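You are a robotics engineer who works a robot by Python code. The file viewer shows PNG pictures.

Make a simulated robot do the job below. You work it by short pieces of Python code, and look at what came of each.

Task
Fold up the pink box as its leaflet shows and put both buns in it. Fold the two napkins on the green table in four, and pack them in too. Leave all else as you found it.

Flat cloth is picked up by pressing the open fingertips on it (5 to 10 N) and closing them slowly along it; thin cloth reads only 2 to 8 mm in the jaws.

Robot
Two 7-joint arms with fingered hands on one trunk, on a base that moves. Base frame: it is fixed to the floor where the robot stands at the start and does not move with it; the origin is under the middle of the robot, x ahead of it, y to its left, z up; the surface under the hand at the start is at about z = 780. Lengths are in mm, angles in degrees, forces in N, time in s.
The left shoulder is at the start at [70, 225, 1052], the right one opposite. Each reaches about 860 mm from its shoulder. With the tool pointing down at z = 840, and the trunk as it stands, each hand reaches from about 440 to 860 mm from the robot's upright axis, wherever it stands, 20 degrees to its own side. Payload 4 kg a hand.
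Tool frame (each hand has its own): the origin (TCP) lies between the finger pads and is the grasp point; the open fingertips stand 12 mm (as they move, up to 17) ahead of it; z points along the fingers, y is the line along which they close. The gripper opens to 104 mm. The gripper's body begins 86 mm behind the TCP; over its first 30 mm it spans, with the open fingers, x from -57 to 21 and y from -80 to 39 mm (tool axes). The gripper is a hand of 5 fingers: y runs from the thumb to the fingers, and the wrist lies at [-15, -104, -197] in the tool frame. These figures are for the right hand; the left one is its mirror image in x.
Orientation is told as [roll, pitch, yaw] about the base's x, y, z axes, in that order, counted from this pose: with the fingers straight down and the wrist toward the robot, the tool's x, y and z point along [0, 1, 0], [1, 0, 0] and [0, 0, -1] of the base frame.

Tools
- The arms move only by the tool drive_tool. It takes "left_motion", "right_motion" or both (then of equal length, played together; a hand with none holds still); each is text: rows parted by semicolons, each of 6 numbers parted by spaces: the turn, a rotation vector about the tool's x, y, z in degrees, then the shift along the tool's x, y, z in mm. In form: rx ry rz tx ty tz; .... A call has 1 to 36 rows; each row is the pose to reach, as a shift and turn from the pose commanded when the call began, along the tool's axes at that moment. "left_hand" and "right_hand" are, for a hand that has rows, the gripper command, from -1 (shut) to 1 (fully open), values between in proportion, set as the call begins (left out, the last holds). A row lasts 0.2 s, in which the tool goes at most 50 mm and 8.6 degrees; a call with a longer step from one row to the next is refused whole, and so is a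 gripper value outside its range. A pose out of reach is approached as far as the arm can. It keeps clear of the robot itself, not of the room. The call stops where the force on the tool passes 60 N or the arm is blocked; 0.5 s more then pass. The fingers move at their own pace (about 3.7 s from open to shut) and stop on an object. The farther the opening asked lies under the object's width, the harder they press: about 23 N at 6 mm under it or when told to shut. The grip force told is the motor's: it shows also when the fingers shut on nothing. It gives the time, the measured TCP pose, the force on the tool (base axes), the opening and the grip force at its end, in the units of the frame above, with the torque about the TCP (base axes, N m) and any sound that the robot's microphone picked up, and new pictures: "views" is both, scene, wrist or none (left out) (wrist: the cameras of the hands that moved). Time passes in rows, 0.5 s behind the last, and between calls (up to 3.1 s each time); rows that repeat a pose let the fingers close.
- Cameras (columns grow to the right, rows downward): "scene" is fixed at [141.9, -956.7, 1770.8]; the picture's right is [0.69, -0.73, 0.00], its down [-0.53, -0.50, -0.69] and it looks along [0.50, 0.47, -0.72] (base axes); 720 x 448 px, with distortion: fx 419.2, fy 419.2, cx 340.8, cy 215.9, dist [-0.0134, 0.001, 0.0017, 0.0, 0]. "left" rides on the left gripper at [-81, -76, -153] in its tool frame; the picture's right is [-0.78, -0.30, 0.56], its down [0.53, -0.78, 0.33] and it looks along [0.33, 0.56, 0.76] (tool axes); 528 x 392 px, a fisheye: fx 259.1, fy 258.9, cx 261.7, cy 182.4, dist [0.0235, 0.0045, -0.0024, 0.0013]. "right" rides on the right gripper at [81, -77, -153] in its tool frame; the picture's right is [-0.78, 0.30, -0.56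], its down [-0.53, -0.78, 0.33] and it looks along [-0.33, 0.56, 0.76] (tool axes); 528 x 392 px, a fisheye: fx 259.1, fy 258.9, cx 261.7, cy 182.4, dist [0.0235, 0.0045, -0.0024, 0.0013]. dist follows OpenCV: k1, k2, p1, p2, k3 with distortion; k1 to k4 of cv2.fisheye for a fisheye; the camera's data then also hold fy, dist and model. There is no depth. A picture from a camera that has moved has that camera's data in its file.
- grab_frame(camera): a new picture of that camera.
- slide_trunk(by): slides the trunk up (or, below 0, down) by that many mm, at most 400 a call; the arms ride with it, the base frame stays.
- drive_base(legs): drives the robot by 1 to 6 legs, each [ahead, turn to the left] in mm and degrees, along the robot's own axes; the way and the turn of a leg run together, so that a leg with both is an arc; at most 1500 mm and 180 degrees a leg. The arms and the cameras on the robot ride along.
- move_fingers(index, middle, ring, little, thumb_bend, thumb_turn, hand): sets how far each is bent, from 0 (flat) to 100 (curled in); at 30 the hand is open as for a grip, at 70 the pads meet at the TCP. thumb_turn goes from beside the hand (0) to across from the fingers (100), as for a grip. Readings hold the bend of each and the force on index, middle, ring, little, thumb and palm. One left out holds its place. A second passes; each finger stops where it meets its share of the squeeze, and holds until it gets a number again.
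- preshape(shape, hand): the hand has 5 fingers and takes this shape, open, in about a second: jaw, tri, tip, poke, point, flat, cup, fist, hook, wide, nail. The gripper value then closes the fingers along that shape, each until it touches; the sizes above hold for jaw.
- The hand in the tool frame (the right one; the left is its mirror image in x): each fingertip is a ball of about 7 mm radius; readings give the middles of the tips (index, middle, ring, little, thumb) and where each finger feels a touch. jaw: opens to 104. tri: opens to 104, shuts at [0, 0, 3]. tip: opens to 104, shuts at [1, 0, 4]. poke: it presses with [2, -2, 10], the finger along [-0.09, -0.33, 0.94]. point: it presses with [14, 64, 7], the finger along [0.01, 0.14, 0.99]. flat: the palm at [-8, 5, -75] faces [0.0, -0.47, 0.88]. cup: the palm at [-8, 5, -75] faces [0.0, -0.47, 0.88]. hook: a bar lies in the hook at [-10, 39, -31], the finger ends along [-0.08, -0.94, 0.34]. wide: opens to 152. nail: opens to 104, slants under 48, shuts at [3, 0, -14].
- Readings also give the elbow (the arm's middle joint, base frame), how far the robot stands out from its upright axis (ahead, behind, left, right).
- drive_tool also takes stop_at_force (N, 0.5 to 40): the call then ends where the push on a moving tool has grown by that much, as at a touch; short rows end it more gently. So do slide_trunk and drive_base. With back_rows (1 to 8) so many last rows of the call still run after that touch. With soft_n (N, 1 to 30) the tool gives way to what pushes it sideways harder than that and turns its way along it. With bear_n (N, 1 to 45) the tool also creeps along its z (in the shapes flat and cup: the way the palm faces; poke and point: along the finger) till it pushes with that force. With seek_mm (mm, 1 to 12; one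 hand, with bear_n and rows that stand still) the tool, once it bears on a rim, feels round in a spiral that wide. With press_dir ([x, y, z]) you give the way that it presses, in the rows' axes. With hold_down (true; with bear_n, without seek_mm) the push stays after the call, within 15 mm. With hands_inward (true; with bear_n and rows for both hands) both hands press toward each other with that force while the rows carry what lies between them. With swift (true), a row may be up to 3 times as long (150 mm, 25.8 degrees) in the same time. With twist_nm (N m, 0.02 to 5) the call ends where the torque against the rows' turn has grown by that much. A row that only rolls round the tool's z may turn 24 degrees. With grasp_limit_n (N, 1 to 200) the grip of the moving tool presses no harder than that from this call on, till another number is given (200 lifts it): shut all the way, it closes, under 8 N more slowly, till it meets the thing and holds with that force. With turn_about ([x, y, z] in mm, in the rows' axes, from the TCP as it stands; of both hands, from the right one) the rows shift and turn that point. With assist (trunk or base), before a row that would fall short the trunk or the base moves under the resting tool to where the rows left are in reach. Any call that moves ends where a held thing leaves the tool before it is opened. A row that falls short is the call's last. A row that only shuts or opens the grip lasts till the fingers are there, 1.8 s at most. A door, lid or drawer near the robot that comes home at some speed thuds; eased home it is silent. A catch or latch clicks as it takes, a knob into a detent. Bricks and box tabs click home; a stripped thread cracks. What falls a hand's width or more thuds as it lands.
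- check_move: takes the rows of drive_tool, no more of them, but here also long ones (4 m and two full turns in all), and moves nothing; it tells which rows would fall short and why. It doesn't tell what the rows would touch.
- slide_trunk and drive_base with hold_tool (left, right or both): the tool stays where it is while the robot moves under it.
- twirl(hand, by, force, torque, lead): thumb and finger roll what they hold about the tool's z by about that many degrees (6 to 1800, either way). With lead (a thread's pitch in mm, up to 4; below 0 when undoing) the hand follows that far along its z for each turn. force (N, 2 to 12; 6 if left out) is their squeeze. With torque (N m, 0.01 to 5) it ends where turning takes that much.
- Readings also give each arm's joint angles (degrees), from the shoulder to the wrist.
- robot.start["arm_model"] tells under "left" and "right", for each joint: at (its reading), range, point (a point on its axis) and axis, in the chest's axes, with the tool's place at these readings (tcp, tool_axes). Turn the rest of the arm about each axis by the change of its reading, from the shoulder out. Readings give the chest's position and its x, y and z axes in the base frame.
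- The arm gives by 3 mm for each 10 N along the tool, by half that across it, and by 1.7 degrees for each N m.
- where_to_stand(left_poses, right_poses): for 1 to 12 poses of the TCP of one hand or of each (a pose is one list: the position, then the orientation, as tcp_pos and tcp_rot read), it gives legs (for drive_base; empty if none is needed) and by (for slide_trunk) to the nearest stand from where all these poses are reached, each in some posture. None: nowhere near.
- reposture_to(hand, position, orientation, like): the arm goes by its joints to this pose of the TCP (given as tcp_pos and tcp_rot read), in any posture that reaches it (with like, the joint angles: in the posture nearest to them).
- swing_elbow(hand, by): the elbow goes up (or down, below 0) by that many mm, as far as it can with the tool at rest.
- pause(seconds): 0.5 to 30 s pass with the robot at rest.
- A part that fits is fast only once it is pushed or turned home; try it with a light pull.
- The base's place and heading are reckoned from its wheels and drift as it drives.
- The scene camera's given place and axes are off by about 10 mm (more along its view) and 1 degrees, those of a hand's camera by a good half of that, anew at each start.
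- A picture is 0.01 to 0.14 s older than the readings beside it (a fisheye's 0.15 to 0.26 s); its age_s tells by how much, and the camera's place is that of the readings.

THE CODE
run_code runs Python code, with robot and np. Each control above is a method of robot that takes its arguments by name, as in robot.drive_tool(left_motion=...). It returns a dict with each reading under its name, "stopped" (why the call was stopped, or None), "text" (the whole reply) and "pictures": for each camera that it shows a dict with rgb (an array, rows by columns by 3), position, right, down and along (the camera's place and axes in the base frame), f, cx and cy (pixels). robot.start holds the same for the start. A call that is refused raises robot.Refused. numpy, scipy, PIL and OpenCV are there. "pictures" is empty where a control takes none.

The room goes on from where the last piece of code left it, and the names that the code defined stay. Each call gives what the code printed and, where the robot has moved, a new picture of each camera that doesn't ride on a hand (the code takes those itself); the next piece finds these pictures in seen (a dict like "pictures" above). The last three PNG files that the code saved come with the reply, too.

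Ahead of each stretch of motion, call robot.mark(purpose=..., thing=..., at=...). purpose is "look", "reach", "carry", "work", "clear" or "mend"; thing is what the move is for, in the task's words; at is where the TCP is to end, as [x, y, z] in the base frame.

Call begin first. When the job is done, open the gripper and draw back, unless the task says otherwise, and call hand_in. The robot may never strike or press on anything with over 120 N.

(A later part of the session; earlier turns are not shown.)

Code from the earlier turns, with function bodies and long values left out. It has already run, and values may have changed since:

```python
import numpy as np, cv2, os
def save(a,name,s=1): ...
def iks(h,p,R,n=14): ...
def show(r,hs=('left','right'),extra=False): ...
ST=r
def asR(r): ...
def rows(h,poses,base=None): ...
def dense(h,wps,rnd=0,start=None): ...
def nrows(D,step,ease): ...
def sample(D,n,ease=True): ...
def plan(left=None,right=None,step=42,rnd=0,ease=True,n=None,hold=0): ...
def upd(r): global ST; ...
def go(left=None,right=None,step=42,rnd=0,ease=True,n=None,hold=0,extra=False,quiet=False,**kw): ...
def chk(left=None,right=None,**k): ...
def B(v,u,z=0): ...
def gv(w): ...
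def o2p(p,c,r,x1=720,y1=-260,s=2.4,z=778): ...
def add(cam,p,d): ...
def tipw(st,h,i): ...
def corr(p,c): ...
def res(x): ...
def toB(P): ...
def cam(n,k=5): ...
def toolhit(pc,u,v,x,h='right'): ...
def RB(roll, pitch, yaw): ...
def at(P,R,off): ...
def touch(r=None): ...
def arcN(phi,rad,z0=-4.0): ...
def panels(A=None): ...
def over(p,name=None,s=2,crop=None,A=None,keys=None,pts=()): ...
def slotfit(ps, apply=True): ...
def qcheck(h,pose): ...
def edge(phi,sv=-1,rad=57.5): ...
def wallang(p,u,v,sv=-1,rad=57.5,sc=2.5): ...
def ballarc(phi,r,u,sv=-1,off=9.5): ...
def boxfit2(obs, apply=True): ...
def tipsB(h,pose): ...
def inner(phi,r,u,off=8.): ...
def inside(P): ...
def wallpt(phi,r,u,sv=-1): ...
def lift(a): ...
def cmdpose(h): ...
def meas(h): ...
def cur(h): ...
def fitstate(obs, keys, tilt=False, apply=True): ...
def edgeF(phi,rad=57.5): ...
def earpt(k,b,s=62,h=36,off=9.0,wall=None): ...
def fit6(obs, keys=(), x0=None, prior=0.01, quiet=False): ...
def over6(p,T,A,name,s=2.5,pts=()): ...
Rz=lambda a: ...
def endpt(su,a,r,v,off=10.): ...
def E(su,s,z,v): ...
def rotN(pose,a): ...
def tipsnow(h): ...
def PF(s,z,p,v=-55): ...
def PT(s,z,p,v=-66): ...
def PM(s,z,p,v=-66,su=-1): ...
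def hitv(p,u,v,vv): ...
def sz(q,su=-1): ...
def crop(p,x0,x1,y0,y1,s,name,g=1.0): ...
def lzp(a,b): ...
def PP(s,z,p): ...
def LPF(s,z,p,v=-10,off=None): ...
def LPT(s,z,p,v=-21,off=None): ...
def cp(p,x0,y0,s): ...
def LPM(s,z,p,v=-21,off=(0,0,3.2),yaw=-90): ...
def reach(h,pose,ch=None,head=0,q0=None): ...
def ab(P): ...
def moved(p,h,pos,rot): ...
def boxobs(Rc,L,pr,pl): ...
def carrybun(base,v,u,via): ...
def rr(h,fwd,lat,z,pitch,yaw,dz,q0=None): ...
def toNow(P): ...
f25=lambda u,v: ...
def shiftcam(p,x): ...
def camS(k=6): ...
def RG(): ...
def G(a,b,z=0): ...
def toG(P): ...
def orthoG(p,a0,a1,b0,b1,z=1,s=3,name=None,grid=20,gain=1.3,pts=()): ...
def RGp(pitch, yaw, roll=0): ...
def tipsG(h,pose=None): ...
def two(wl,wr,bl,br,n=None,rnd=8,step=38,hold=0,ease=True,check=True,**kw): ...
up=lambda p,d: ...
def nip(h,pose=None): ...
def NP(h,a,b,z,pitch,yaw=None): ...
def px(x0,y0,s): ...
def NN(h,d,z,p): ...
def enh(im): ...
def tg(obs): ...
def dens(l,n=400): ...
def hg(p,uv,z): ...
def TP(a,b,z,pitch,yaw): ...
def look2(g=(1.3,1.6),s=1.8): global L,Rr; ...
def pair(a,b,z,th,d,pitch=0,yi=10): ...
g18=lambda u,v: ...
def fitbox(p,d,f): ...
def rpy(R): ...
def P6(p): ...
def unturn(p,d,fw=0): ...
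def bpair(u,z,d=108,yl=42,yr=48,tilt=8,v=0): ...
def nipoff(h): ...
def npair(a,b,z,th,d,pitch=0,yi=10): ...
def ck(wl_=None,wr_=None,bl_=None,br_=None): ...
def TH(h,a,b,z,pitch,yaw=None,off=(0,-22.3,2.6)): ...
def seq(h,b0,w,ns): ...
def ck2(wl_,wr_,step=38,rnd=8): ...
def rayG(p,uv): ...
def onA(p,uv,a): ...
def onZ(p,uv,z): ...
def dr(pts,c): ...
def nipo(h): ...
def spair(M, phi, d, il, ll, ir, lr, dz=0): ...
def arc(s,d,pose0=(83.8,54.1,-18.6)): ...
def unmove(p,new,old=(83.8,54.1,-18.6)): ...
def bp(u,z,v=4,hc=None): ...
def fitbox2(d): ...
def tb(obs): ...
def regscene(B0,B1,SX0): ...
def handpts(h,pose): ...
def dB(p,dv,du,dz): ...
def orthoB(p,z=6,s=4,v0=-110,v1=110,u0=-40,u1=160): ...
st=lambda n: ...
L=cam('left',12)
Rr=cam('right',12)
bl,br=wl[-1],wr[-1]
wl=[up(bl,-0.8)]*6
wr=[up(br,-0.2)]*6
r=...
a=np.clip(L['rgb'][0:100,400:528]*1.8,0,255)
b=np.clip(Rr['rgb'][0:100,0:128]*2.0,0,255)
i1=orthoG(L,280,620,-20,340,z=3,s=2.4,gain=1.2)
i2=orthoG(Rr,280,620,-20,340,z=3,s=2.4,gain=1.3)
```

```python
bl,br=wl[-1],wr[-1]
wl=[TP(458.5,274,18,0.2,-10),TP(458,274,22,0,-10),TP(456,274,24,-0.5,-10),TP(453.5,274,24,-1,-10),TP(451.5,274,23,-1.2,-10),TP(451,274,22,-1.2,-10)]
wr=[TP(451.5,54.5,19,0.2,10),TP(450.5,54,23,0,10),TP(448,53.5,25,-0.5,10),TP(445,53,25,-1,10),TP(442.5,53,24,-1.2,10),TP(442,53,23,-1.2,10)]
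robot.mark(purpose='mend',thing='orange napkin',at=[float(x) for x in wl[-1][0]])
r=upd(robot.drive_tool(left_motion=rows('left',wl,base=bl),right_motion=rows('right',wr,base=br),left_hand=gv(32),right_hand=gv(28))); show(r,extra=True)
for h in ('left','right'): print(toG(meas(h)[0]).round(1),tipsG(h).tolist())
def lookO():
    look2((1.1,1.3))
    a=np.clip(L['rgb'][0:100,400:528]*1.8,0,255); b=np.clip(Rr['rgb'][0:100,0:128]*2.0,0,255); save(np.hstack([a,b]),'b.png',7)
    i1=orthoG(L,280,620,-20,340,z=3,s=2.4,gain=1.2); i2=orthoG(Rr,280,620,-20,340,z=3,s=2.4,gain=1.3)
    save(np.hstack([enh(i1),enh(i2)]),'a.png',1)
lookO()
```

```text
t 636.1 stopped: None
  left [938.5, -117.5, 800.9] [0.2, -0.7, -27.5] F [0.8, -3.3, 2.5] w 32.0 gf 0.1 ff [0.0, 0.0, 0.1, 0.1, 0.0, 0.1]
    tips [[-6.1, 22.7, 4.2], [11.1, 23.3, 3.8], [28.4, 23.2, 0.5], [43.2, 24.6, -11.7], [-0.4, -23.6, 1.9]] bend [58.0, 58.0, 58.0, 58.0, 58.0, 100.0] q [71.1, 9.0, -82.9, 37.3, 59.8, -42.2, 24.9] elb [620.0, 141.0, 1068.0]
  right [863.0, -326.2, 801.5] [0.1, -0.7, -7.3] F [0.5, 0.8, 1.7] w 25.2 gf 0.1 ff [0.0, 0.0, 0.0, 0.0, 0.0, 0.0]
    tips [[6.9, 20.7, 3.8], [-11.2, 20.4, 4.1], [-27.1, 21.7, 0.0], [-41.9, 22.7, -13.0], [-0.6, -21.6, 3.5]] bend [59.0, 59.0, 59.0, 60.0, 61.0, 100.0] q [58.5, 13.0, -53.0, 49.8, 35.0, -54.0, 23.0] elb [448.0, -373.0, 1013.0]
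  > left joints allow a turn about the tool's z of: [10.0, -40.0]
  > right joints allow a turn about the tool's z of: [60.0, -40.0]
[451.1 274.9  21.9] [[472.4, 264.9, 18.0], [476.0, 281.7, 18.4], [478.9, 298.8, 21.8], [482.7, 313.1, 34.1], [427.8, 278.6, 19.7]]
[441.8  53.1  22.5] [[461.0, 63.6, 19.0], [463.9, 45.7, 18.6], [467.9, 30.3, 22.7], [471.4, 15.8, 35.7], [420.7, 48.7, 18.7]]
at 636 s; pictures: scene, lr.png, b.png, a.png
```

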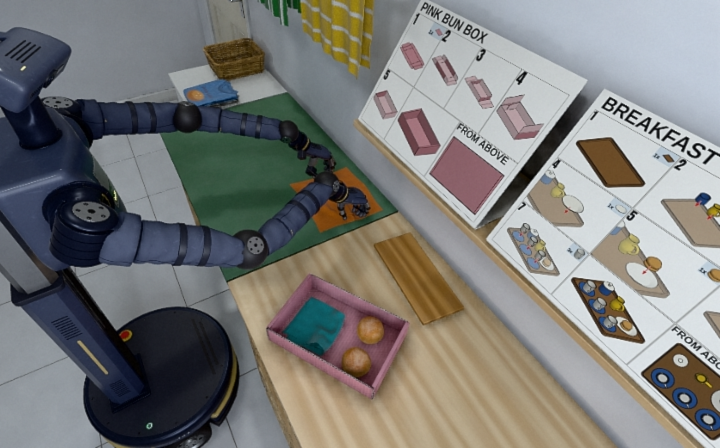

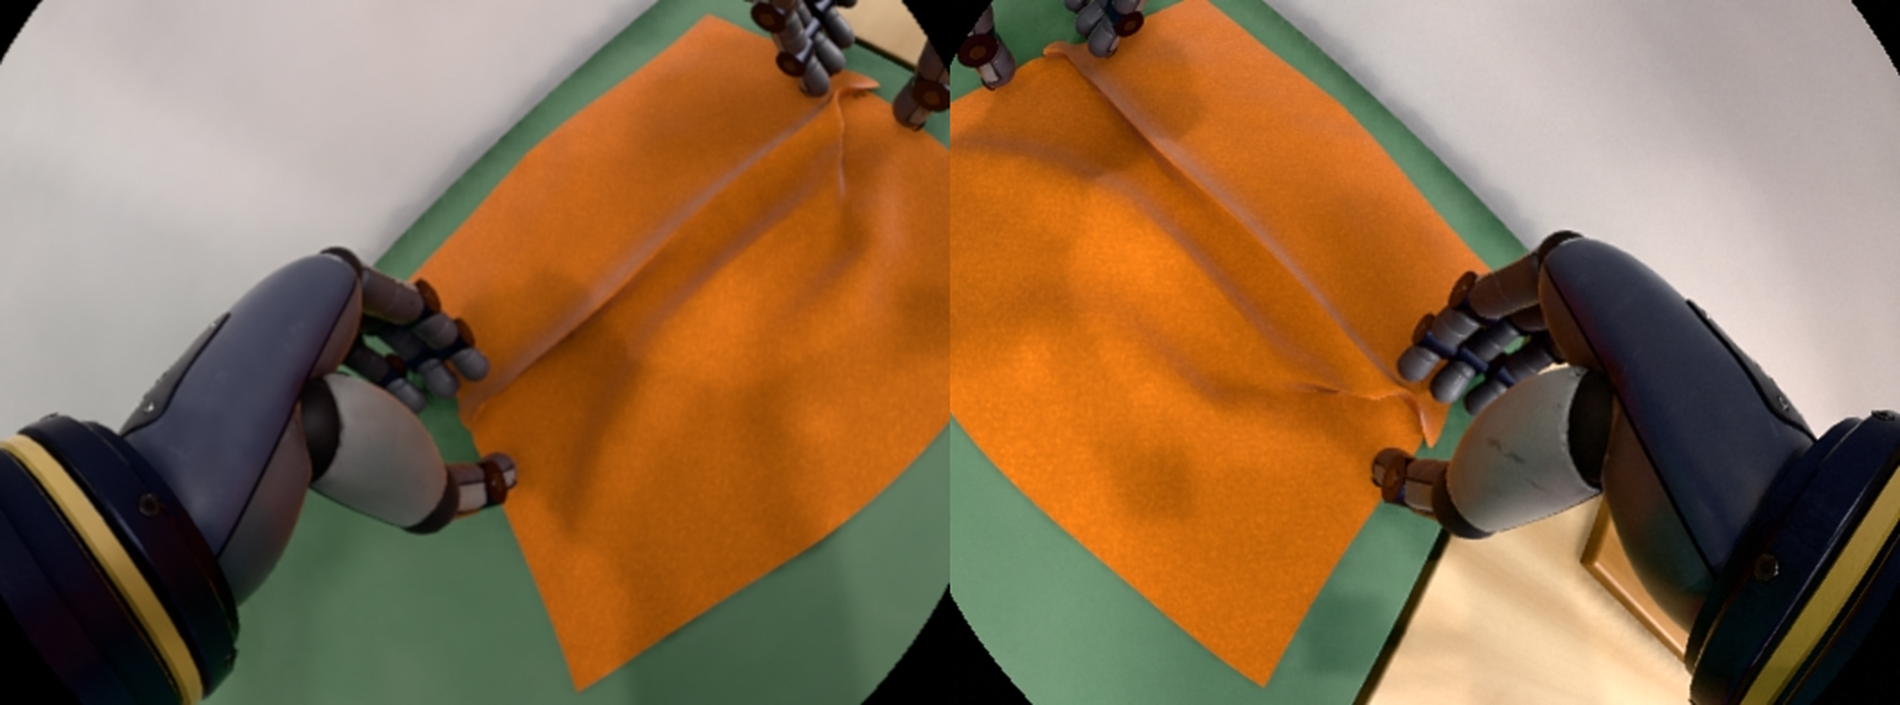

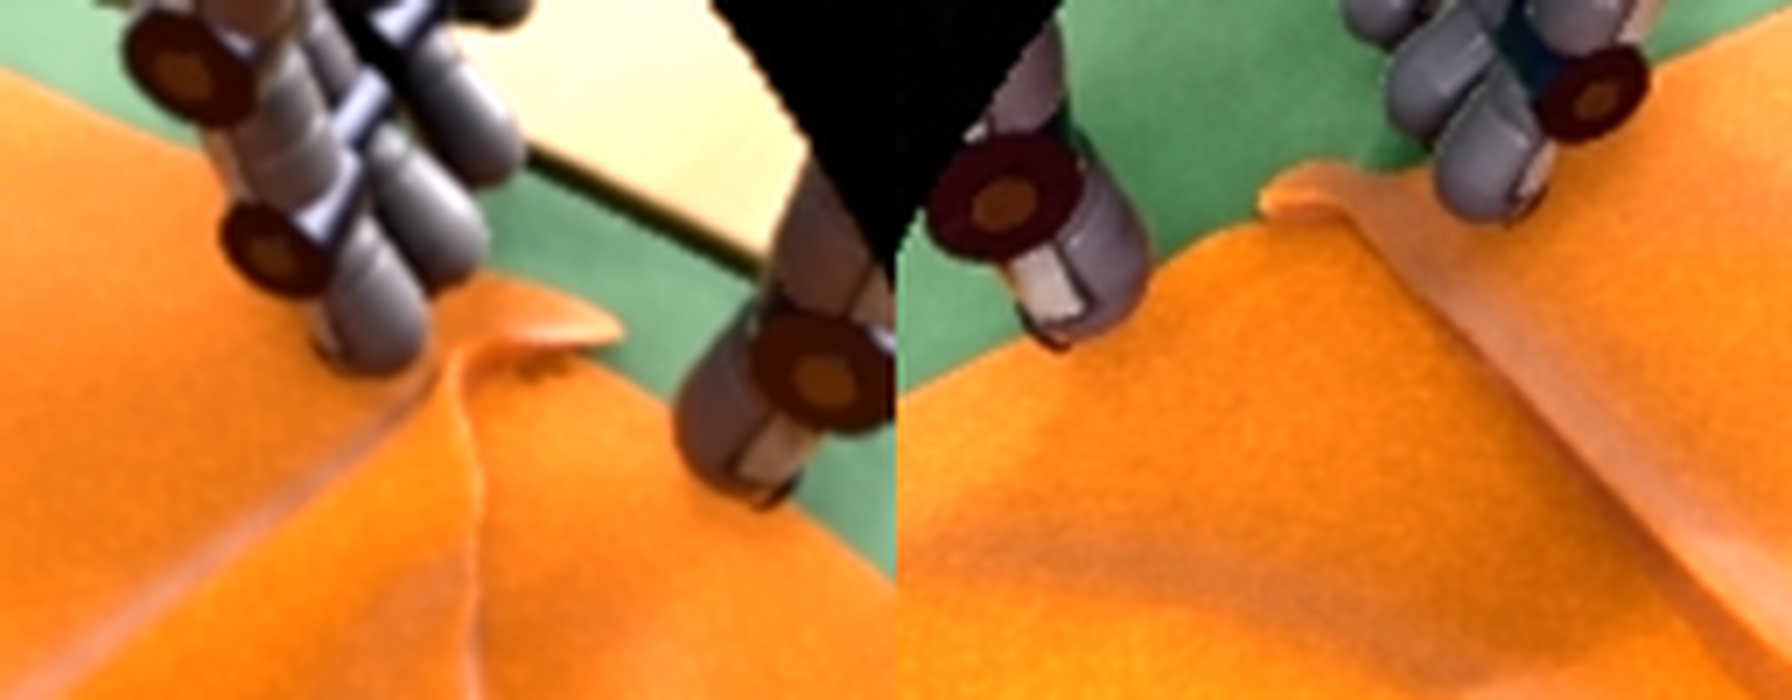

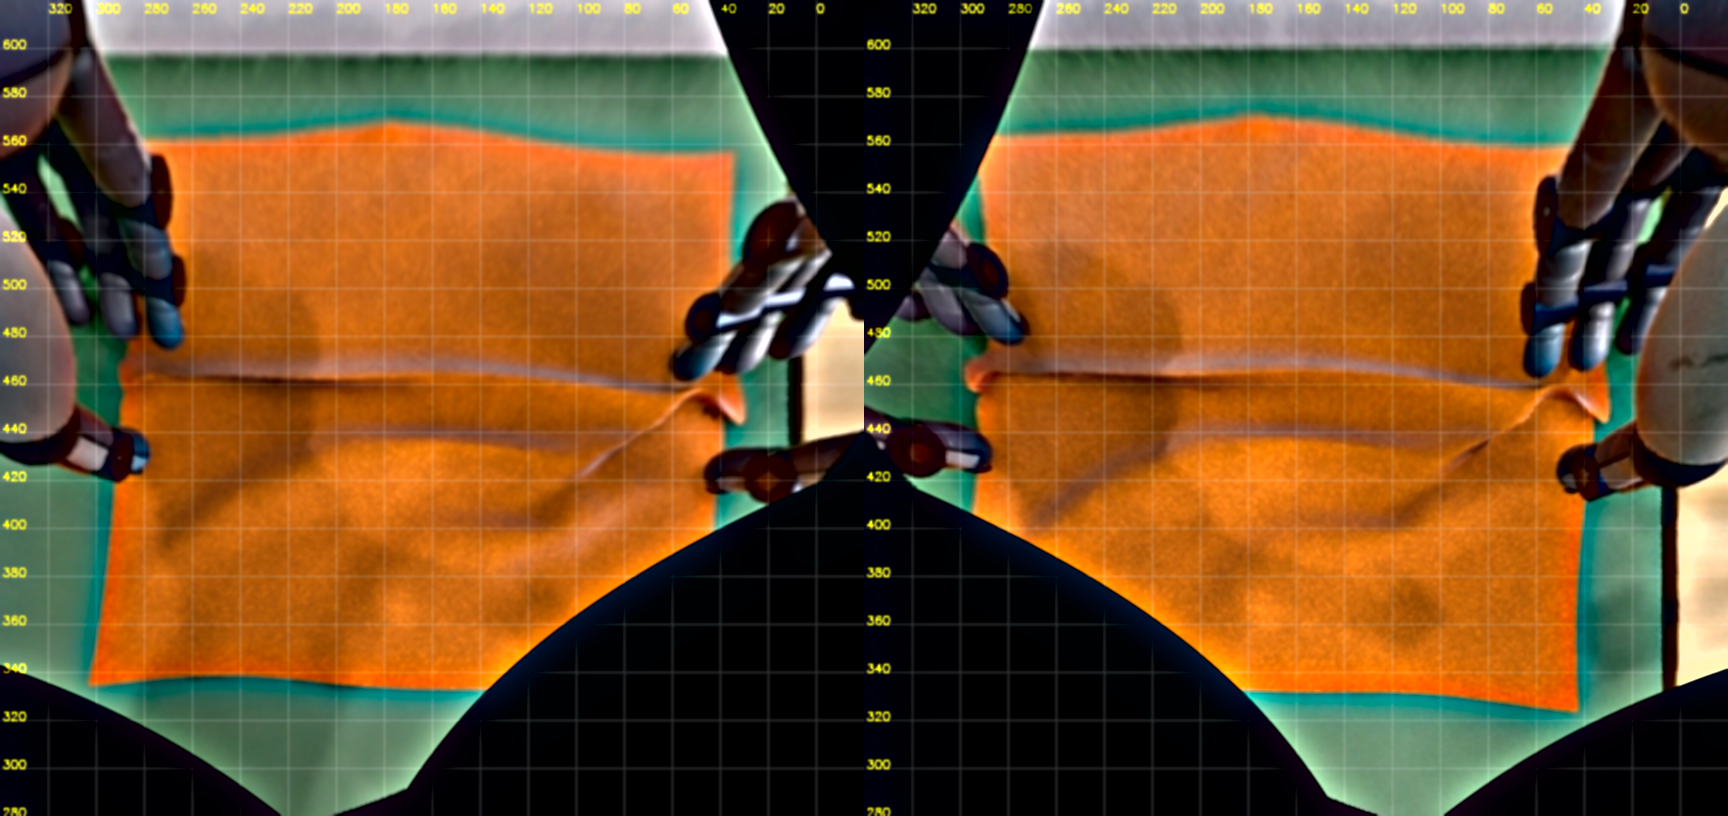

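```python
bl,br=wl[-1],wr[-1]
wl=[TP(a,272,z,-2.5,-10) for a,z in [(454,23),(457,23),(460,22),(462,21),(462.5,20)]]
wr=[TP(a,58,z,-2.5,10) for a,z in [(445,24),(448,24),(451,23),(453,22),(453.5,21)]]
robot.mark(purpose='mend',thing='orange napkin',at=[float(x) for x in G(438,272,14)])
r=upd(robot.drive_tool(left_motion=rows('left',wl,base=bl),right_motion=rows('right',wr,base=br),left_hand=gv(57),right_hand=gv(52))); show(r,extra=True)
for h in ('left','right'): print(toG(meas(h)[0]).round(1),tipsG(h).tolist())
```

```text
t 637.5 stopped: None
  left [948.8, -123.0, 798.7] [0.5, -2.2, -27.4] F [-0.3, -3.8, 2.4] w 57.1 gf 0.0 ff [0.0, 0.0, 0.1, 0.0, 0.0, 0.1]
    tips [[-6.3, 36.0, 4.1], [10.8, 35.0, 3.5], [28.2, 35.6, 1.8], [43.2, 38.2, -12.0], [-0.1, -37.2, 2.8]] bend [48.0, 48.0, 48.0, 48.0, 48.0, 100.0] q [70.9, 6.1, -82.0, 31.4, 60.6, -39.5, 21.7] elb [617.0, 124.0, 1067.0]
  right [875.6, -325.3, 800.5] [-0.5, -2.2, -7.3] F [-1.9, 1.1, -1.0] w 50.3 gf 0.1 ff [0.0, 0.1, 0.0, 0.0, 0.0, 0.0]
    tips [[6.0, 32.7, 4.0], [-10.9, 33.0, 3.7], [-28.1, 34.0, 0.4], [-42.9, 36.6, -11.7], [0.3, -34.2, 3.5]] bend [50.0, 50.0, 50.0, 50.0, 51.0, 100.0] q [59.6, 10.9, -53.1, 45.6, 34.0, -51.2, 22.3] elb [455.0, -362.0, 1017.0]
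  > left joints allow a turn about the tool's z of: [10.0, -40.0]
  > right joints allow a turn about the tool's z of: [50.0, -30.0]
[462.6 272.7  19.7] [[497.1, 260.3, 16.9], [499.0, 277.3, 17.6], [502.5, 294.4, 19.5], [507.1, 308.7, 33.5], [426.1, 279.0, 15.5]]
[453.5  57.8  21.5] [[484.8, 69.4, 18.7], [488.1, 52.8, 19.2], [491.9, 36.1, 22.7], [496.6, 22.0, 35.0], [420.0, 52.0, 16.7]]
at 637 s; pictures: scene
```

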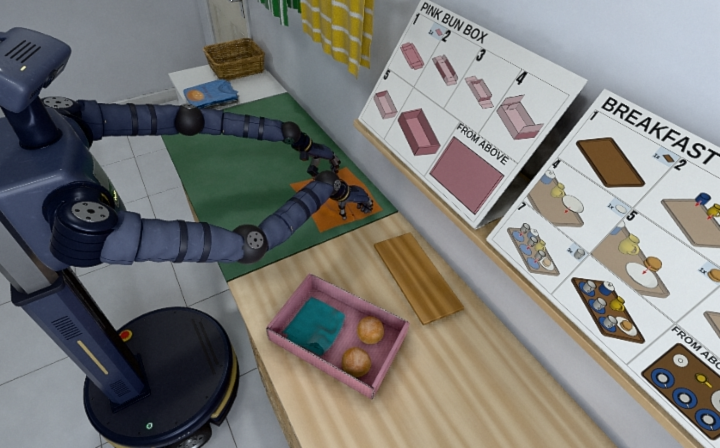

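```python
bl,br=wl[-1],wr[-1]
wl=[TP(a,272,z,-2.5,-10) for a,z in [(462.5,15),(462.5,12.8),(460,12.8),(454,12.8),(447,12.8),(441,12.8),(438,12.8)]]
wr=[TP(a,58,z,-2.5,10) for a,z in [(453.5,16),(453.5,13.4),(451,13.4),(446,13.4),(440,13.4),(434,13.4),(431,13.4)]]
r=upd(robot.drive_tool(left_motion=rows('left',wl,base=bl),right_motion=rows('right',wr,base=br))); show(r,extra=True)
for h in ('left','right'): print(toG(meas(h)[0]).round(1),tipsG(h).tolist())
lookO()
```

```text
t 639.4 stopped: None
  left [925.9, -115.7, 793.6] [0.5, -2.2, -27.4] F [2.9, -3.6, 2.6] w 56.8 gf 0.1 ff [0.0, 0.0, 0.0, 0.0, 0.0, 0.1]
    tips [[-6.3, 36.0, 4.1], [10.8, 35.0, 3.5], [28.2, 35.6, 1.8], [43.2, 38.2, -12.0], [0.4, -36.3, 2.1]] bend [48.0, 48.0, 48.0, 48.0, 48.0, 99.0] q [70.4, 12.6, -86.1, 45.2, 55.1, -41.3, 33.3] elb [622.0, 162.0, 1065.0]
  right [854.6, -318.0, 794.0] [-0.5, -2.2, -7.2] F [4.7, 0.2, 2.2] w 51.3 gf 0.1 ff [0.0, 0.0, 0.0, 0.0, 0.1, 0.0]
    tips [[6.0, 32.7, 4.0], [-10.9, 33.0, 3.7], [-28.1, 34.0, 0.4], [-42.9, 36.6, -11.7], [0.3, -34.2, 3.5]] bend [50.0, 50.0, 50.0, 50.0, 50.0, 100.0] q [55.8, 14.2, -53.3, 54.5, 31.4, -53.9, 26.5] elb [437.0, -377.0, 1001.0]
  > left joints allow a turn about the tool's z of: [20.0, -50.0]
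  > right joints allow a turn about the tool's z of: [60.0, -50.0]
[438.5 272.8  14.6] [[473.1, 260.4, 11.8], [475.0, 277.4, 12.5], [478.5, 294.4, 14.4], [483.1, 308.7, 28.4], [403.0, 279.4, 11.1]]
[431.3  58.4  15. ] [[462.5, 70.1, 12.2], [465.8, 53.6, 12.7], [469.8, 36.8, 16.2], [474.5, 22.7, 28.5], [397.8, 52.6, 10.2]]
at 639 s; pictures: scene, lr.png, b.png, a.png
```

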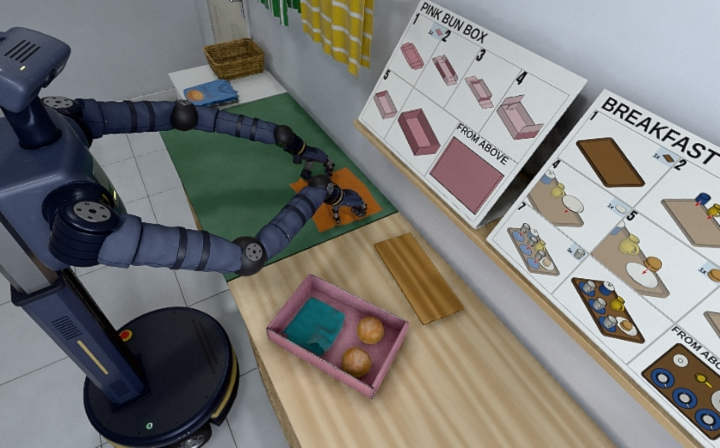

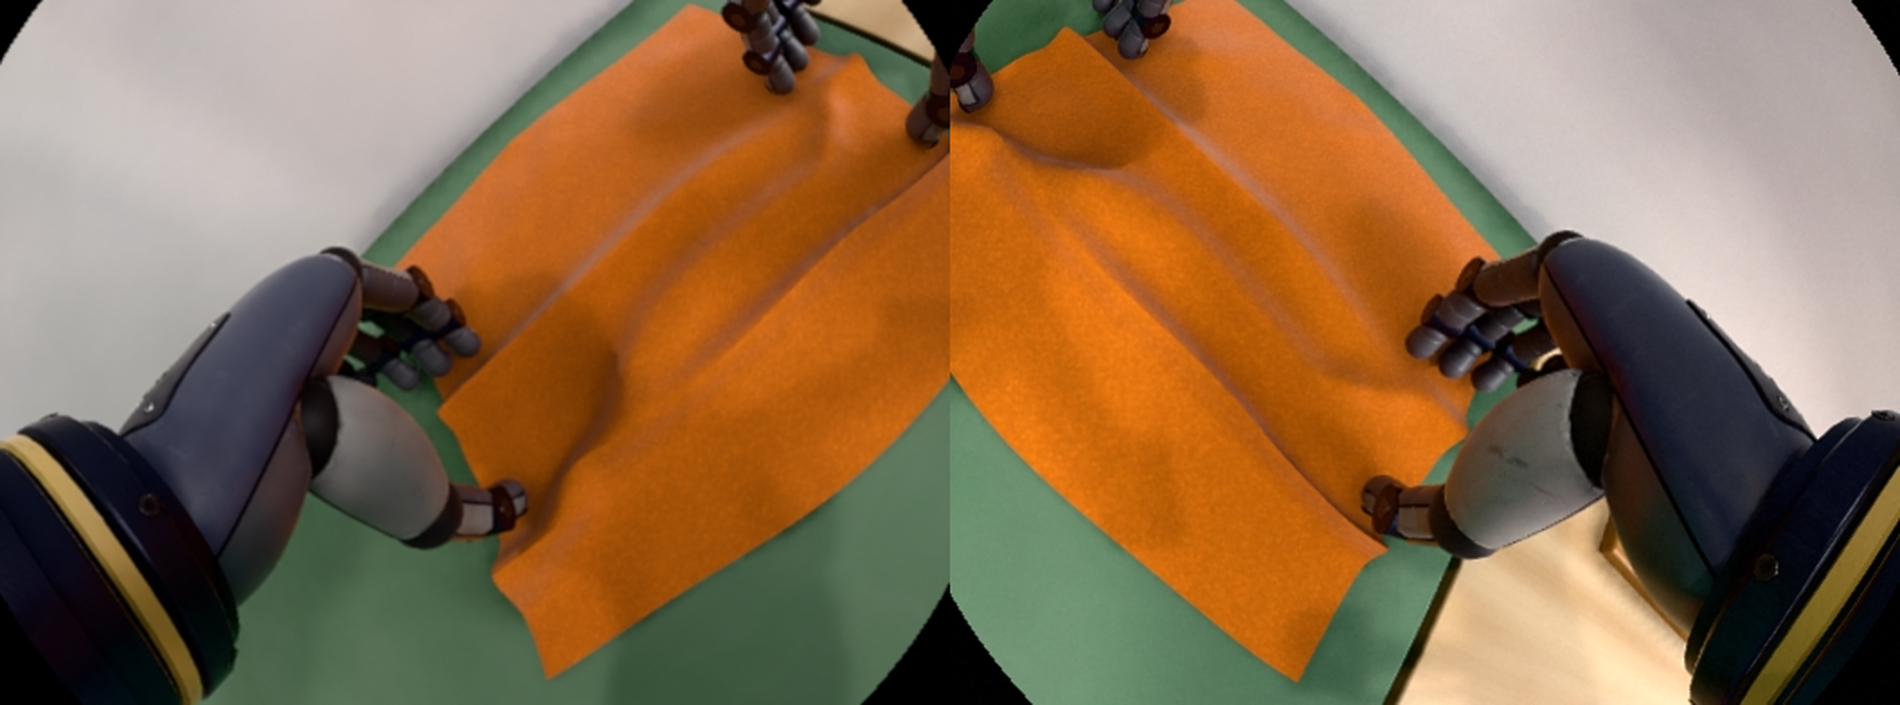

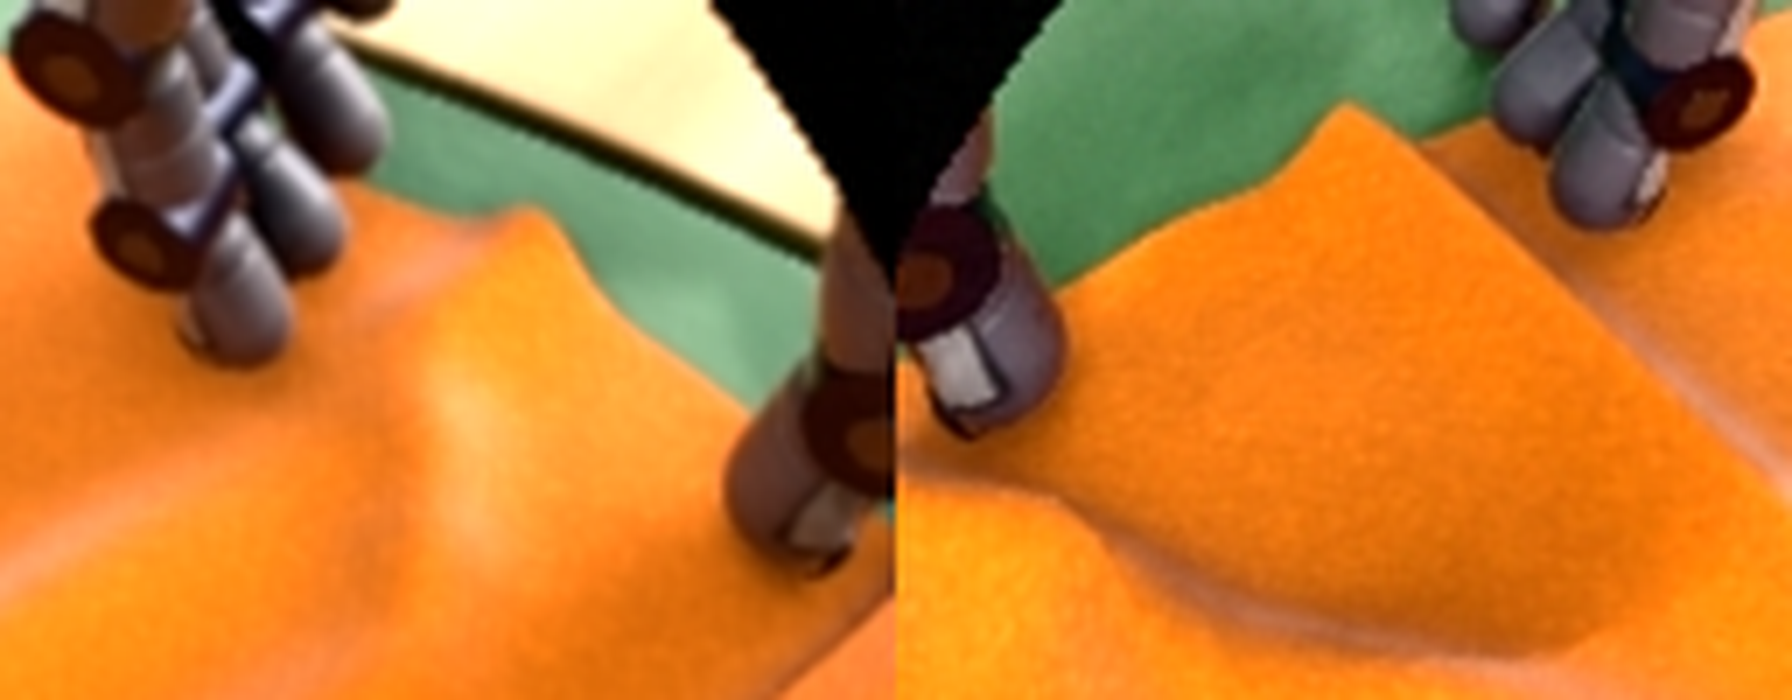

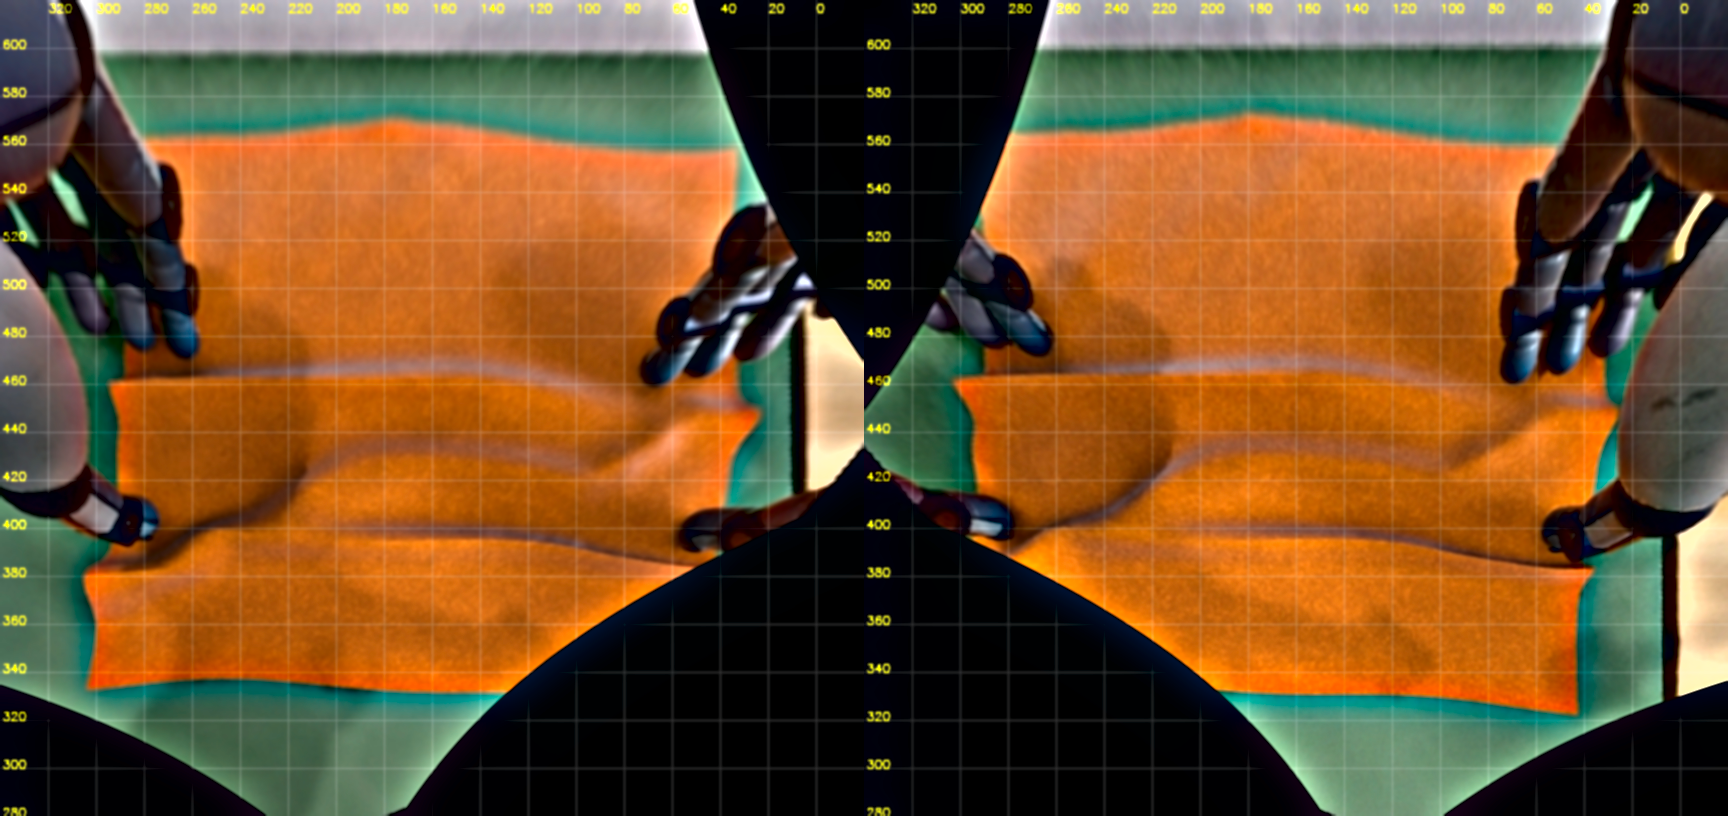

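```python
bl,br=wl[-1],wr[-1]
ts=[.1,.225,.35,.475,.6,.725,.85,.95,1,1,1]
wl=[TP(438+28.5*t,272,12.2-0.9*t,-2.5+0.7*t,-10) for t in ts]
wr=[TP(431+26*t,58-2*t,12.9-0.9*t,-2.5+0.7*t,10) for t in ts]
robot.mark(purpose='work',thing='orange napkin',at=[float(x) for x in wl[-1][0]])
r=upd(robot.drive_tool(left_motion=rows('left',wl,base=bl),right_motion=rows('right',wr,base=br),left_hand=-1,right_hand=-1,grasp_limit_n=15)); show(r,extra=True)
for h in ('left','right'): print(toG(meas(h)[0]).round(1),tipsG(h).tolist())
lookO()
```

```text
t 642.8 stopped: None
  left [951.8, -124.2, 791.6] [0.4, -1.5, -27.4] F [-1.1, -3.7, 3.8] w 0.0 gf 14.5 ff [0.0, 0.0, 0.0, 0.0, 0.0, 0.1]
    tips [[-8.2, -2.4, 1.9], [10.5, -3.7, 3.1], [28.1, 0.3, 1.2], [41.2, 2.3, -11.9], [0.2, -15.2, 1.7]] bend [72.0, 73.0, 72.0, 72.0, 62.0, 100.0] q [70.9, 2.1, -81.2, 23.1, 64.9, -38.0, 15.2] elb [611.0, 102.0, 1068.0]
  right [877.7, -328.3, 791.5] [-0.3, -1.7, -7.3] F [1.3, 1.1, 2.3] w 0.3 gf 15.2 ff [0.1, 0.1, 0.0, 0.1, 0.0, 0.0]
    tips [[3.0, -3.2, 1.9], [-10.4, -4.3, 1.2], [-27.8, -2.1, 1.1], [-42.9, 2.1, -12.0], [-0.4, -12.1, 1.6]] bend [72.0, 73.0, 72.0, 72.0, 63.0, 100.0] q [59.9, 9.5, -52.3, 41.4, 34.9, -49.3, 19.9] elb [459.0, -355.0, 1019.0]
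  > left joints allow a turn about the tool's z of: [0.0, -30.0]
  > right joints allow a turn about the tool's z of: [50.0, -30.0]
[465.8 272.5  12.6] [[462.1, 264.8, 10.6], [464.0, 283.4, 9.5], [471.0, 300.1, 11.6], [474.8, 312.6, 24.8], [450.9, 275.3, 10.5]]
[456.4  55.5  12.5] [[452.8, 57.9, 10.5], [454.1, 44.5, 11.2], [459.3, 27.8, 11.5], [465.7, 13.7, 24.8], [444.6, 53.0, 10.5]]
at 643 s; pictures: scene, lr.png, b.png, a.png
```

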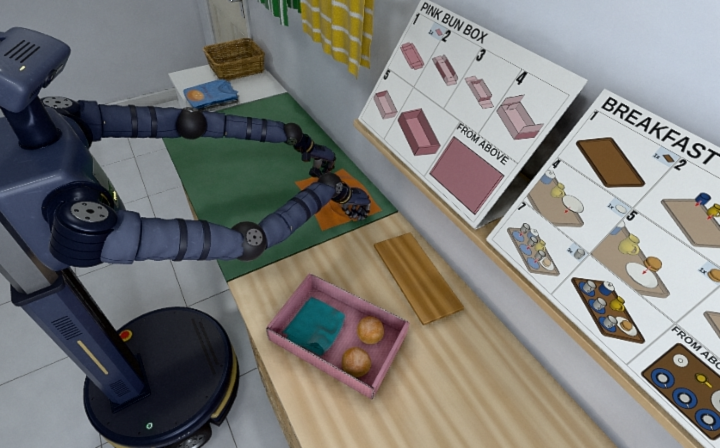

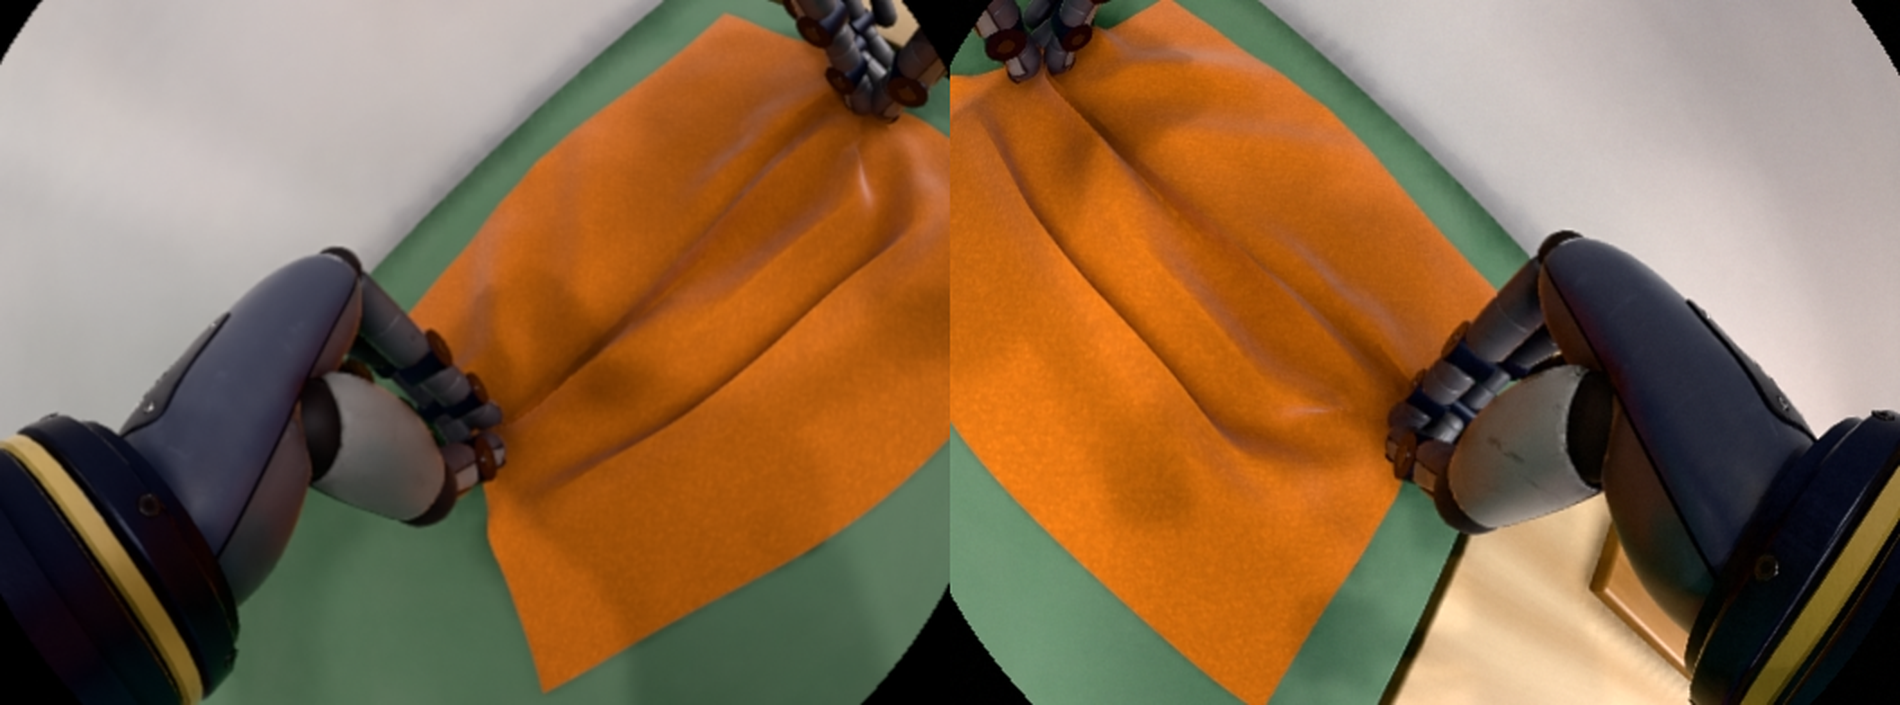

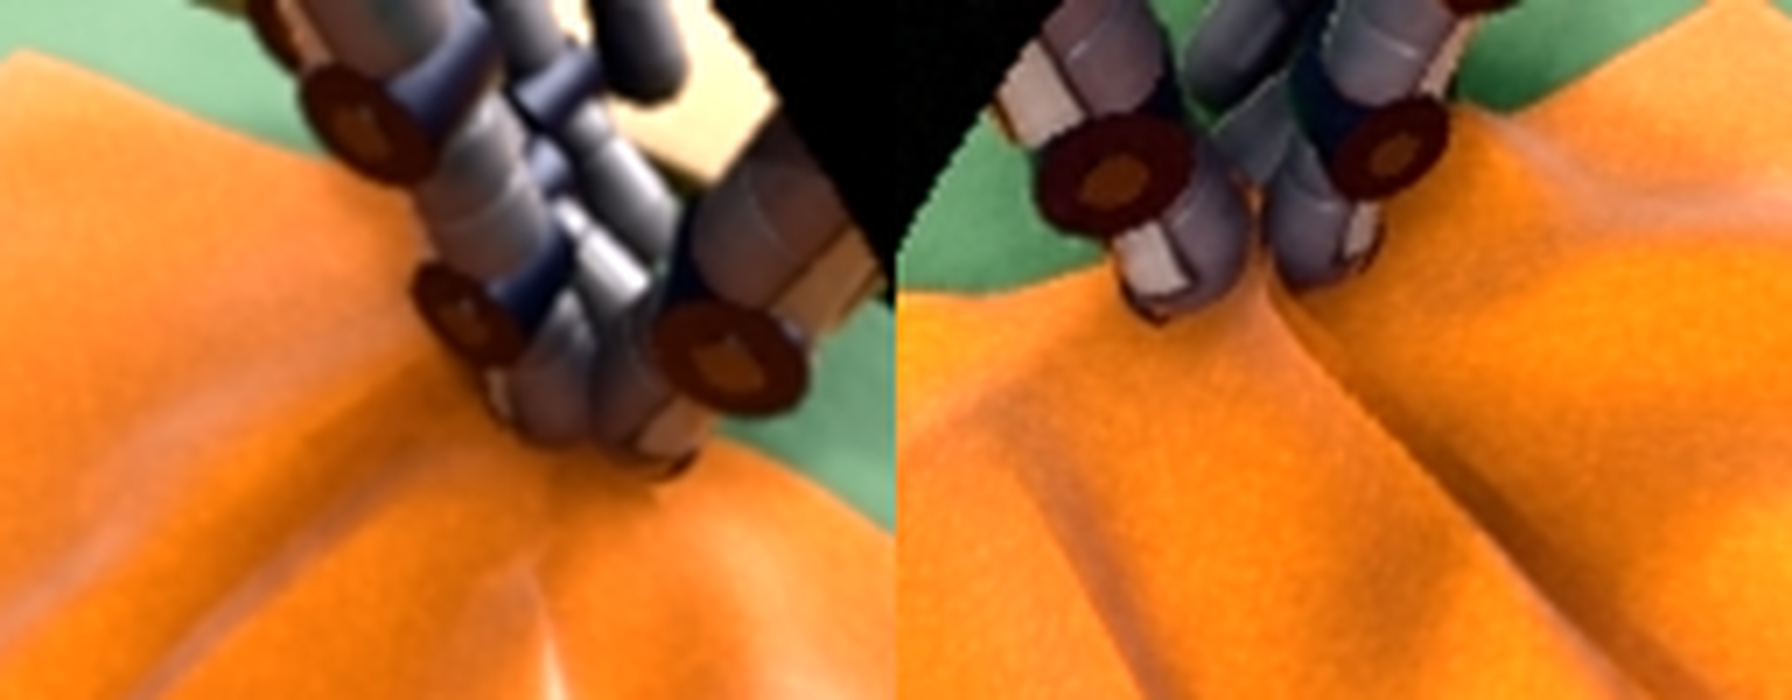

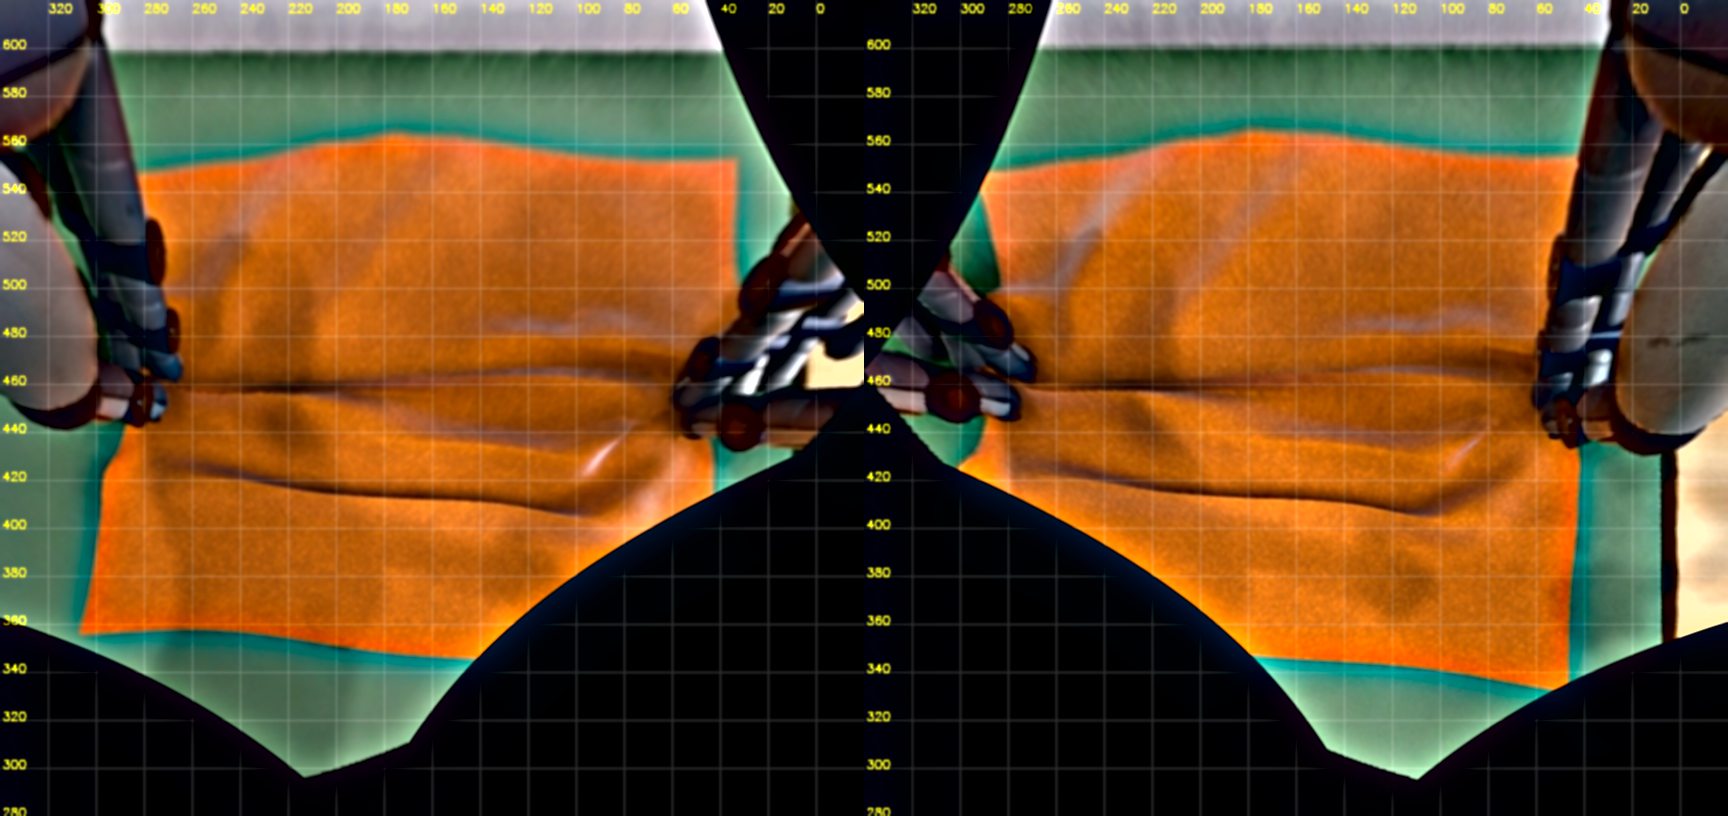

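```python
bl,br=wl[-1],wr[-1]
wl=[up(bl,d) for d in (5,12,20,27)]; wr=[up(br,d) for d in (5,12,20,27)]
robot.mark(purpose='work',thing='orange napkin',at=[float(x) for x in wl[-1][0]])
r=upd(robot.drive_tool(left_motion=rows('left',wl,base=bl),right_motion=rows('right',wr,base=br))); show(r,extra=True)
for h in ('left','right'): print(toG(meas(h)[0]).round(1),tipsG(h).tolist())
lookO()
```

```text
t 644.1 stopped: stopped in row 3 (right hand): the held thing left the tool; the commanded pose is now the measured one
  left [952.4, -124.3, 808.9] [0.5, -1.6, -27.5] F [1.2, -2.5, -0.6] w 0.0 gf 14.9 ff [0.0, 0.0, 0.0, 0.1, 0.0, 0.0]
    tips [[-3.1, -1.2, 3.3], [9.8, -2.4, 3.3], [28.1, 0.3, 1.2], [41.2, 2.3, -11.9], [1.9, -14.9, 2.0]] bend [71.0, 72.0, 72.0, 72.0, 62.0, 100.0] q [72.1, 4.8, -81.7, 28.7, 63.0, -40.4, 19.0] elb [617.0, 117.0, 1075.0]
  right [878.4, -328.2, 808.4] [-0.3, -1.7, -7.3] F [1.2, -0.1, -2.4] w 0.3 gf 15.5 ff [0.0, 0.0, 0.1, 0.0, 0.0, 0.0]
    tips [[3.0, -3.2, 1.9], [-10.4, -4.3, 1.2], [-27.8, -2.1, 1.1], [-42.9, 2.1, -12.0], [-0.4, -12.1, 1.6]] bend [72.0, 73.0, 72.0, 72.0, 63.0, 100.0] q [60.5, 10.4, -52.0, 44.2, 34.8, -51.9, 20.5] elb [459.0, -360.0, 1023.0]
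  > left joints allow a turn about the tool's z of: [10.0, -30.0]
  > right joints allow a turn about the tool's z of: [50.0, -30.0]
  > stopped in row 3 (right hand): the held thing left the tool; the commanded pose is now the measured one
[466.4 272.5  29.9] [[464.8, 269.7, 26.5], [465.8, 282.6, 26.6], [471.6, 300.2, 29.0], [475.5, 312.7, 42.2], [452.1, 277.0, 27.5]]
[457.1  55.8  29.4] [[453.5, 58.2, 27.4], [454.7, 44.8, 28.1], [459.9, 28.1, 28.4], [466.4, 14.0, 41.7], [445.3, 53.3, 27.4]]
at 644 s; pictures: scene, lr.png, b.png, a.png
```

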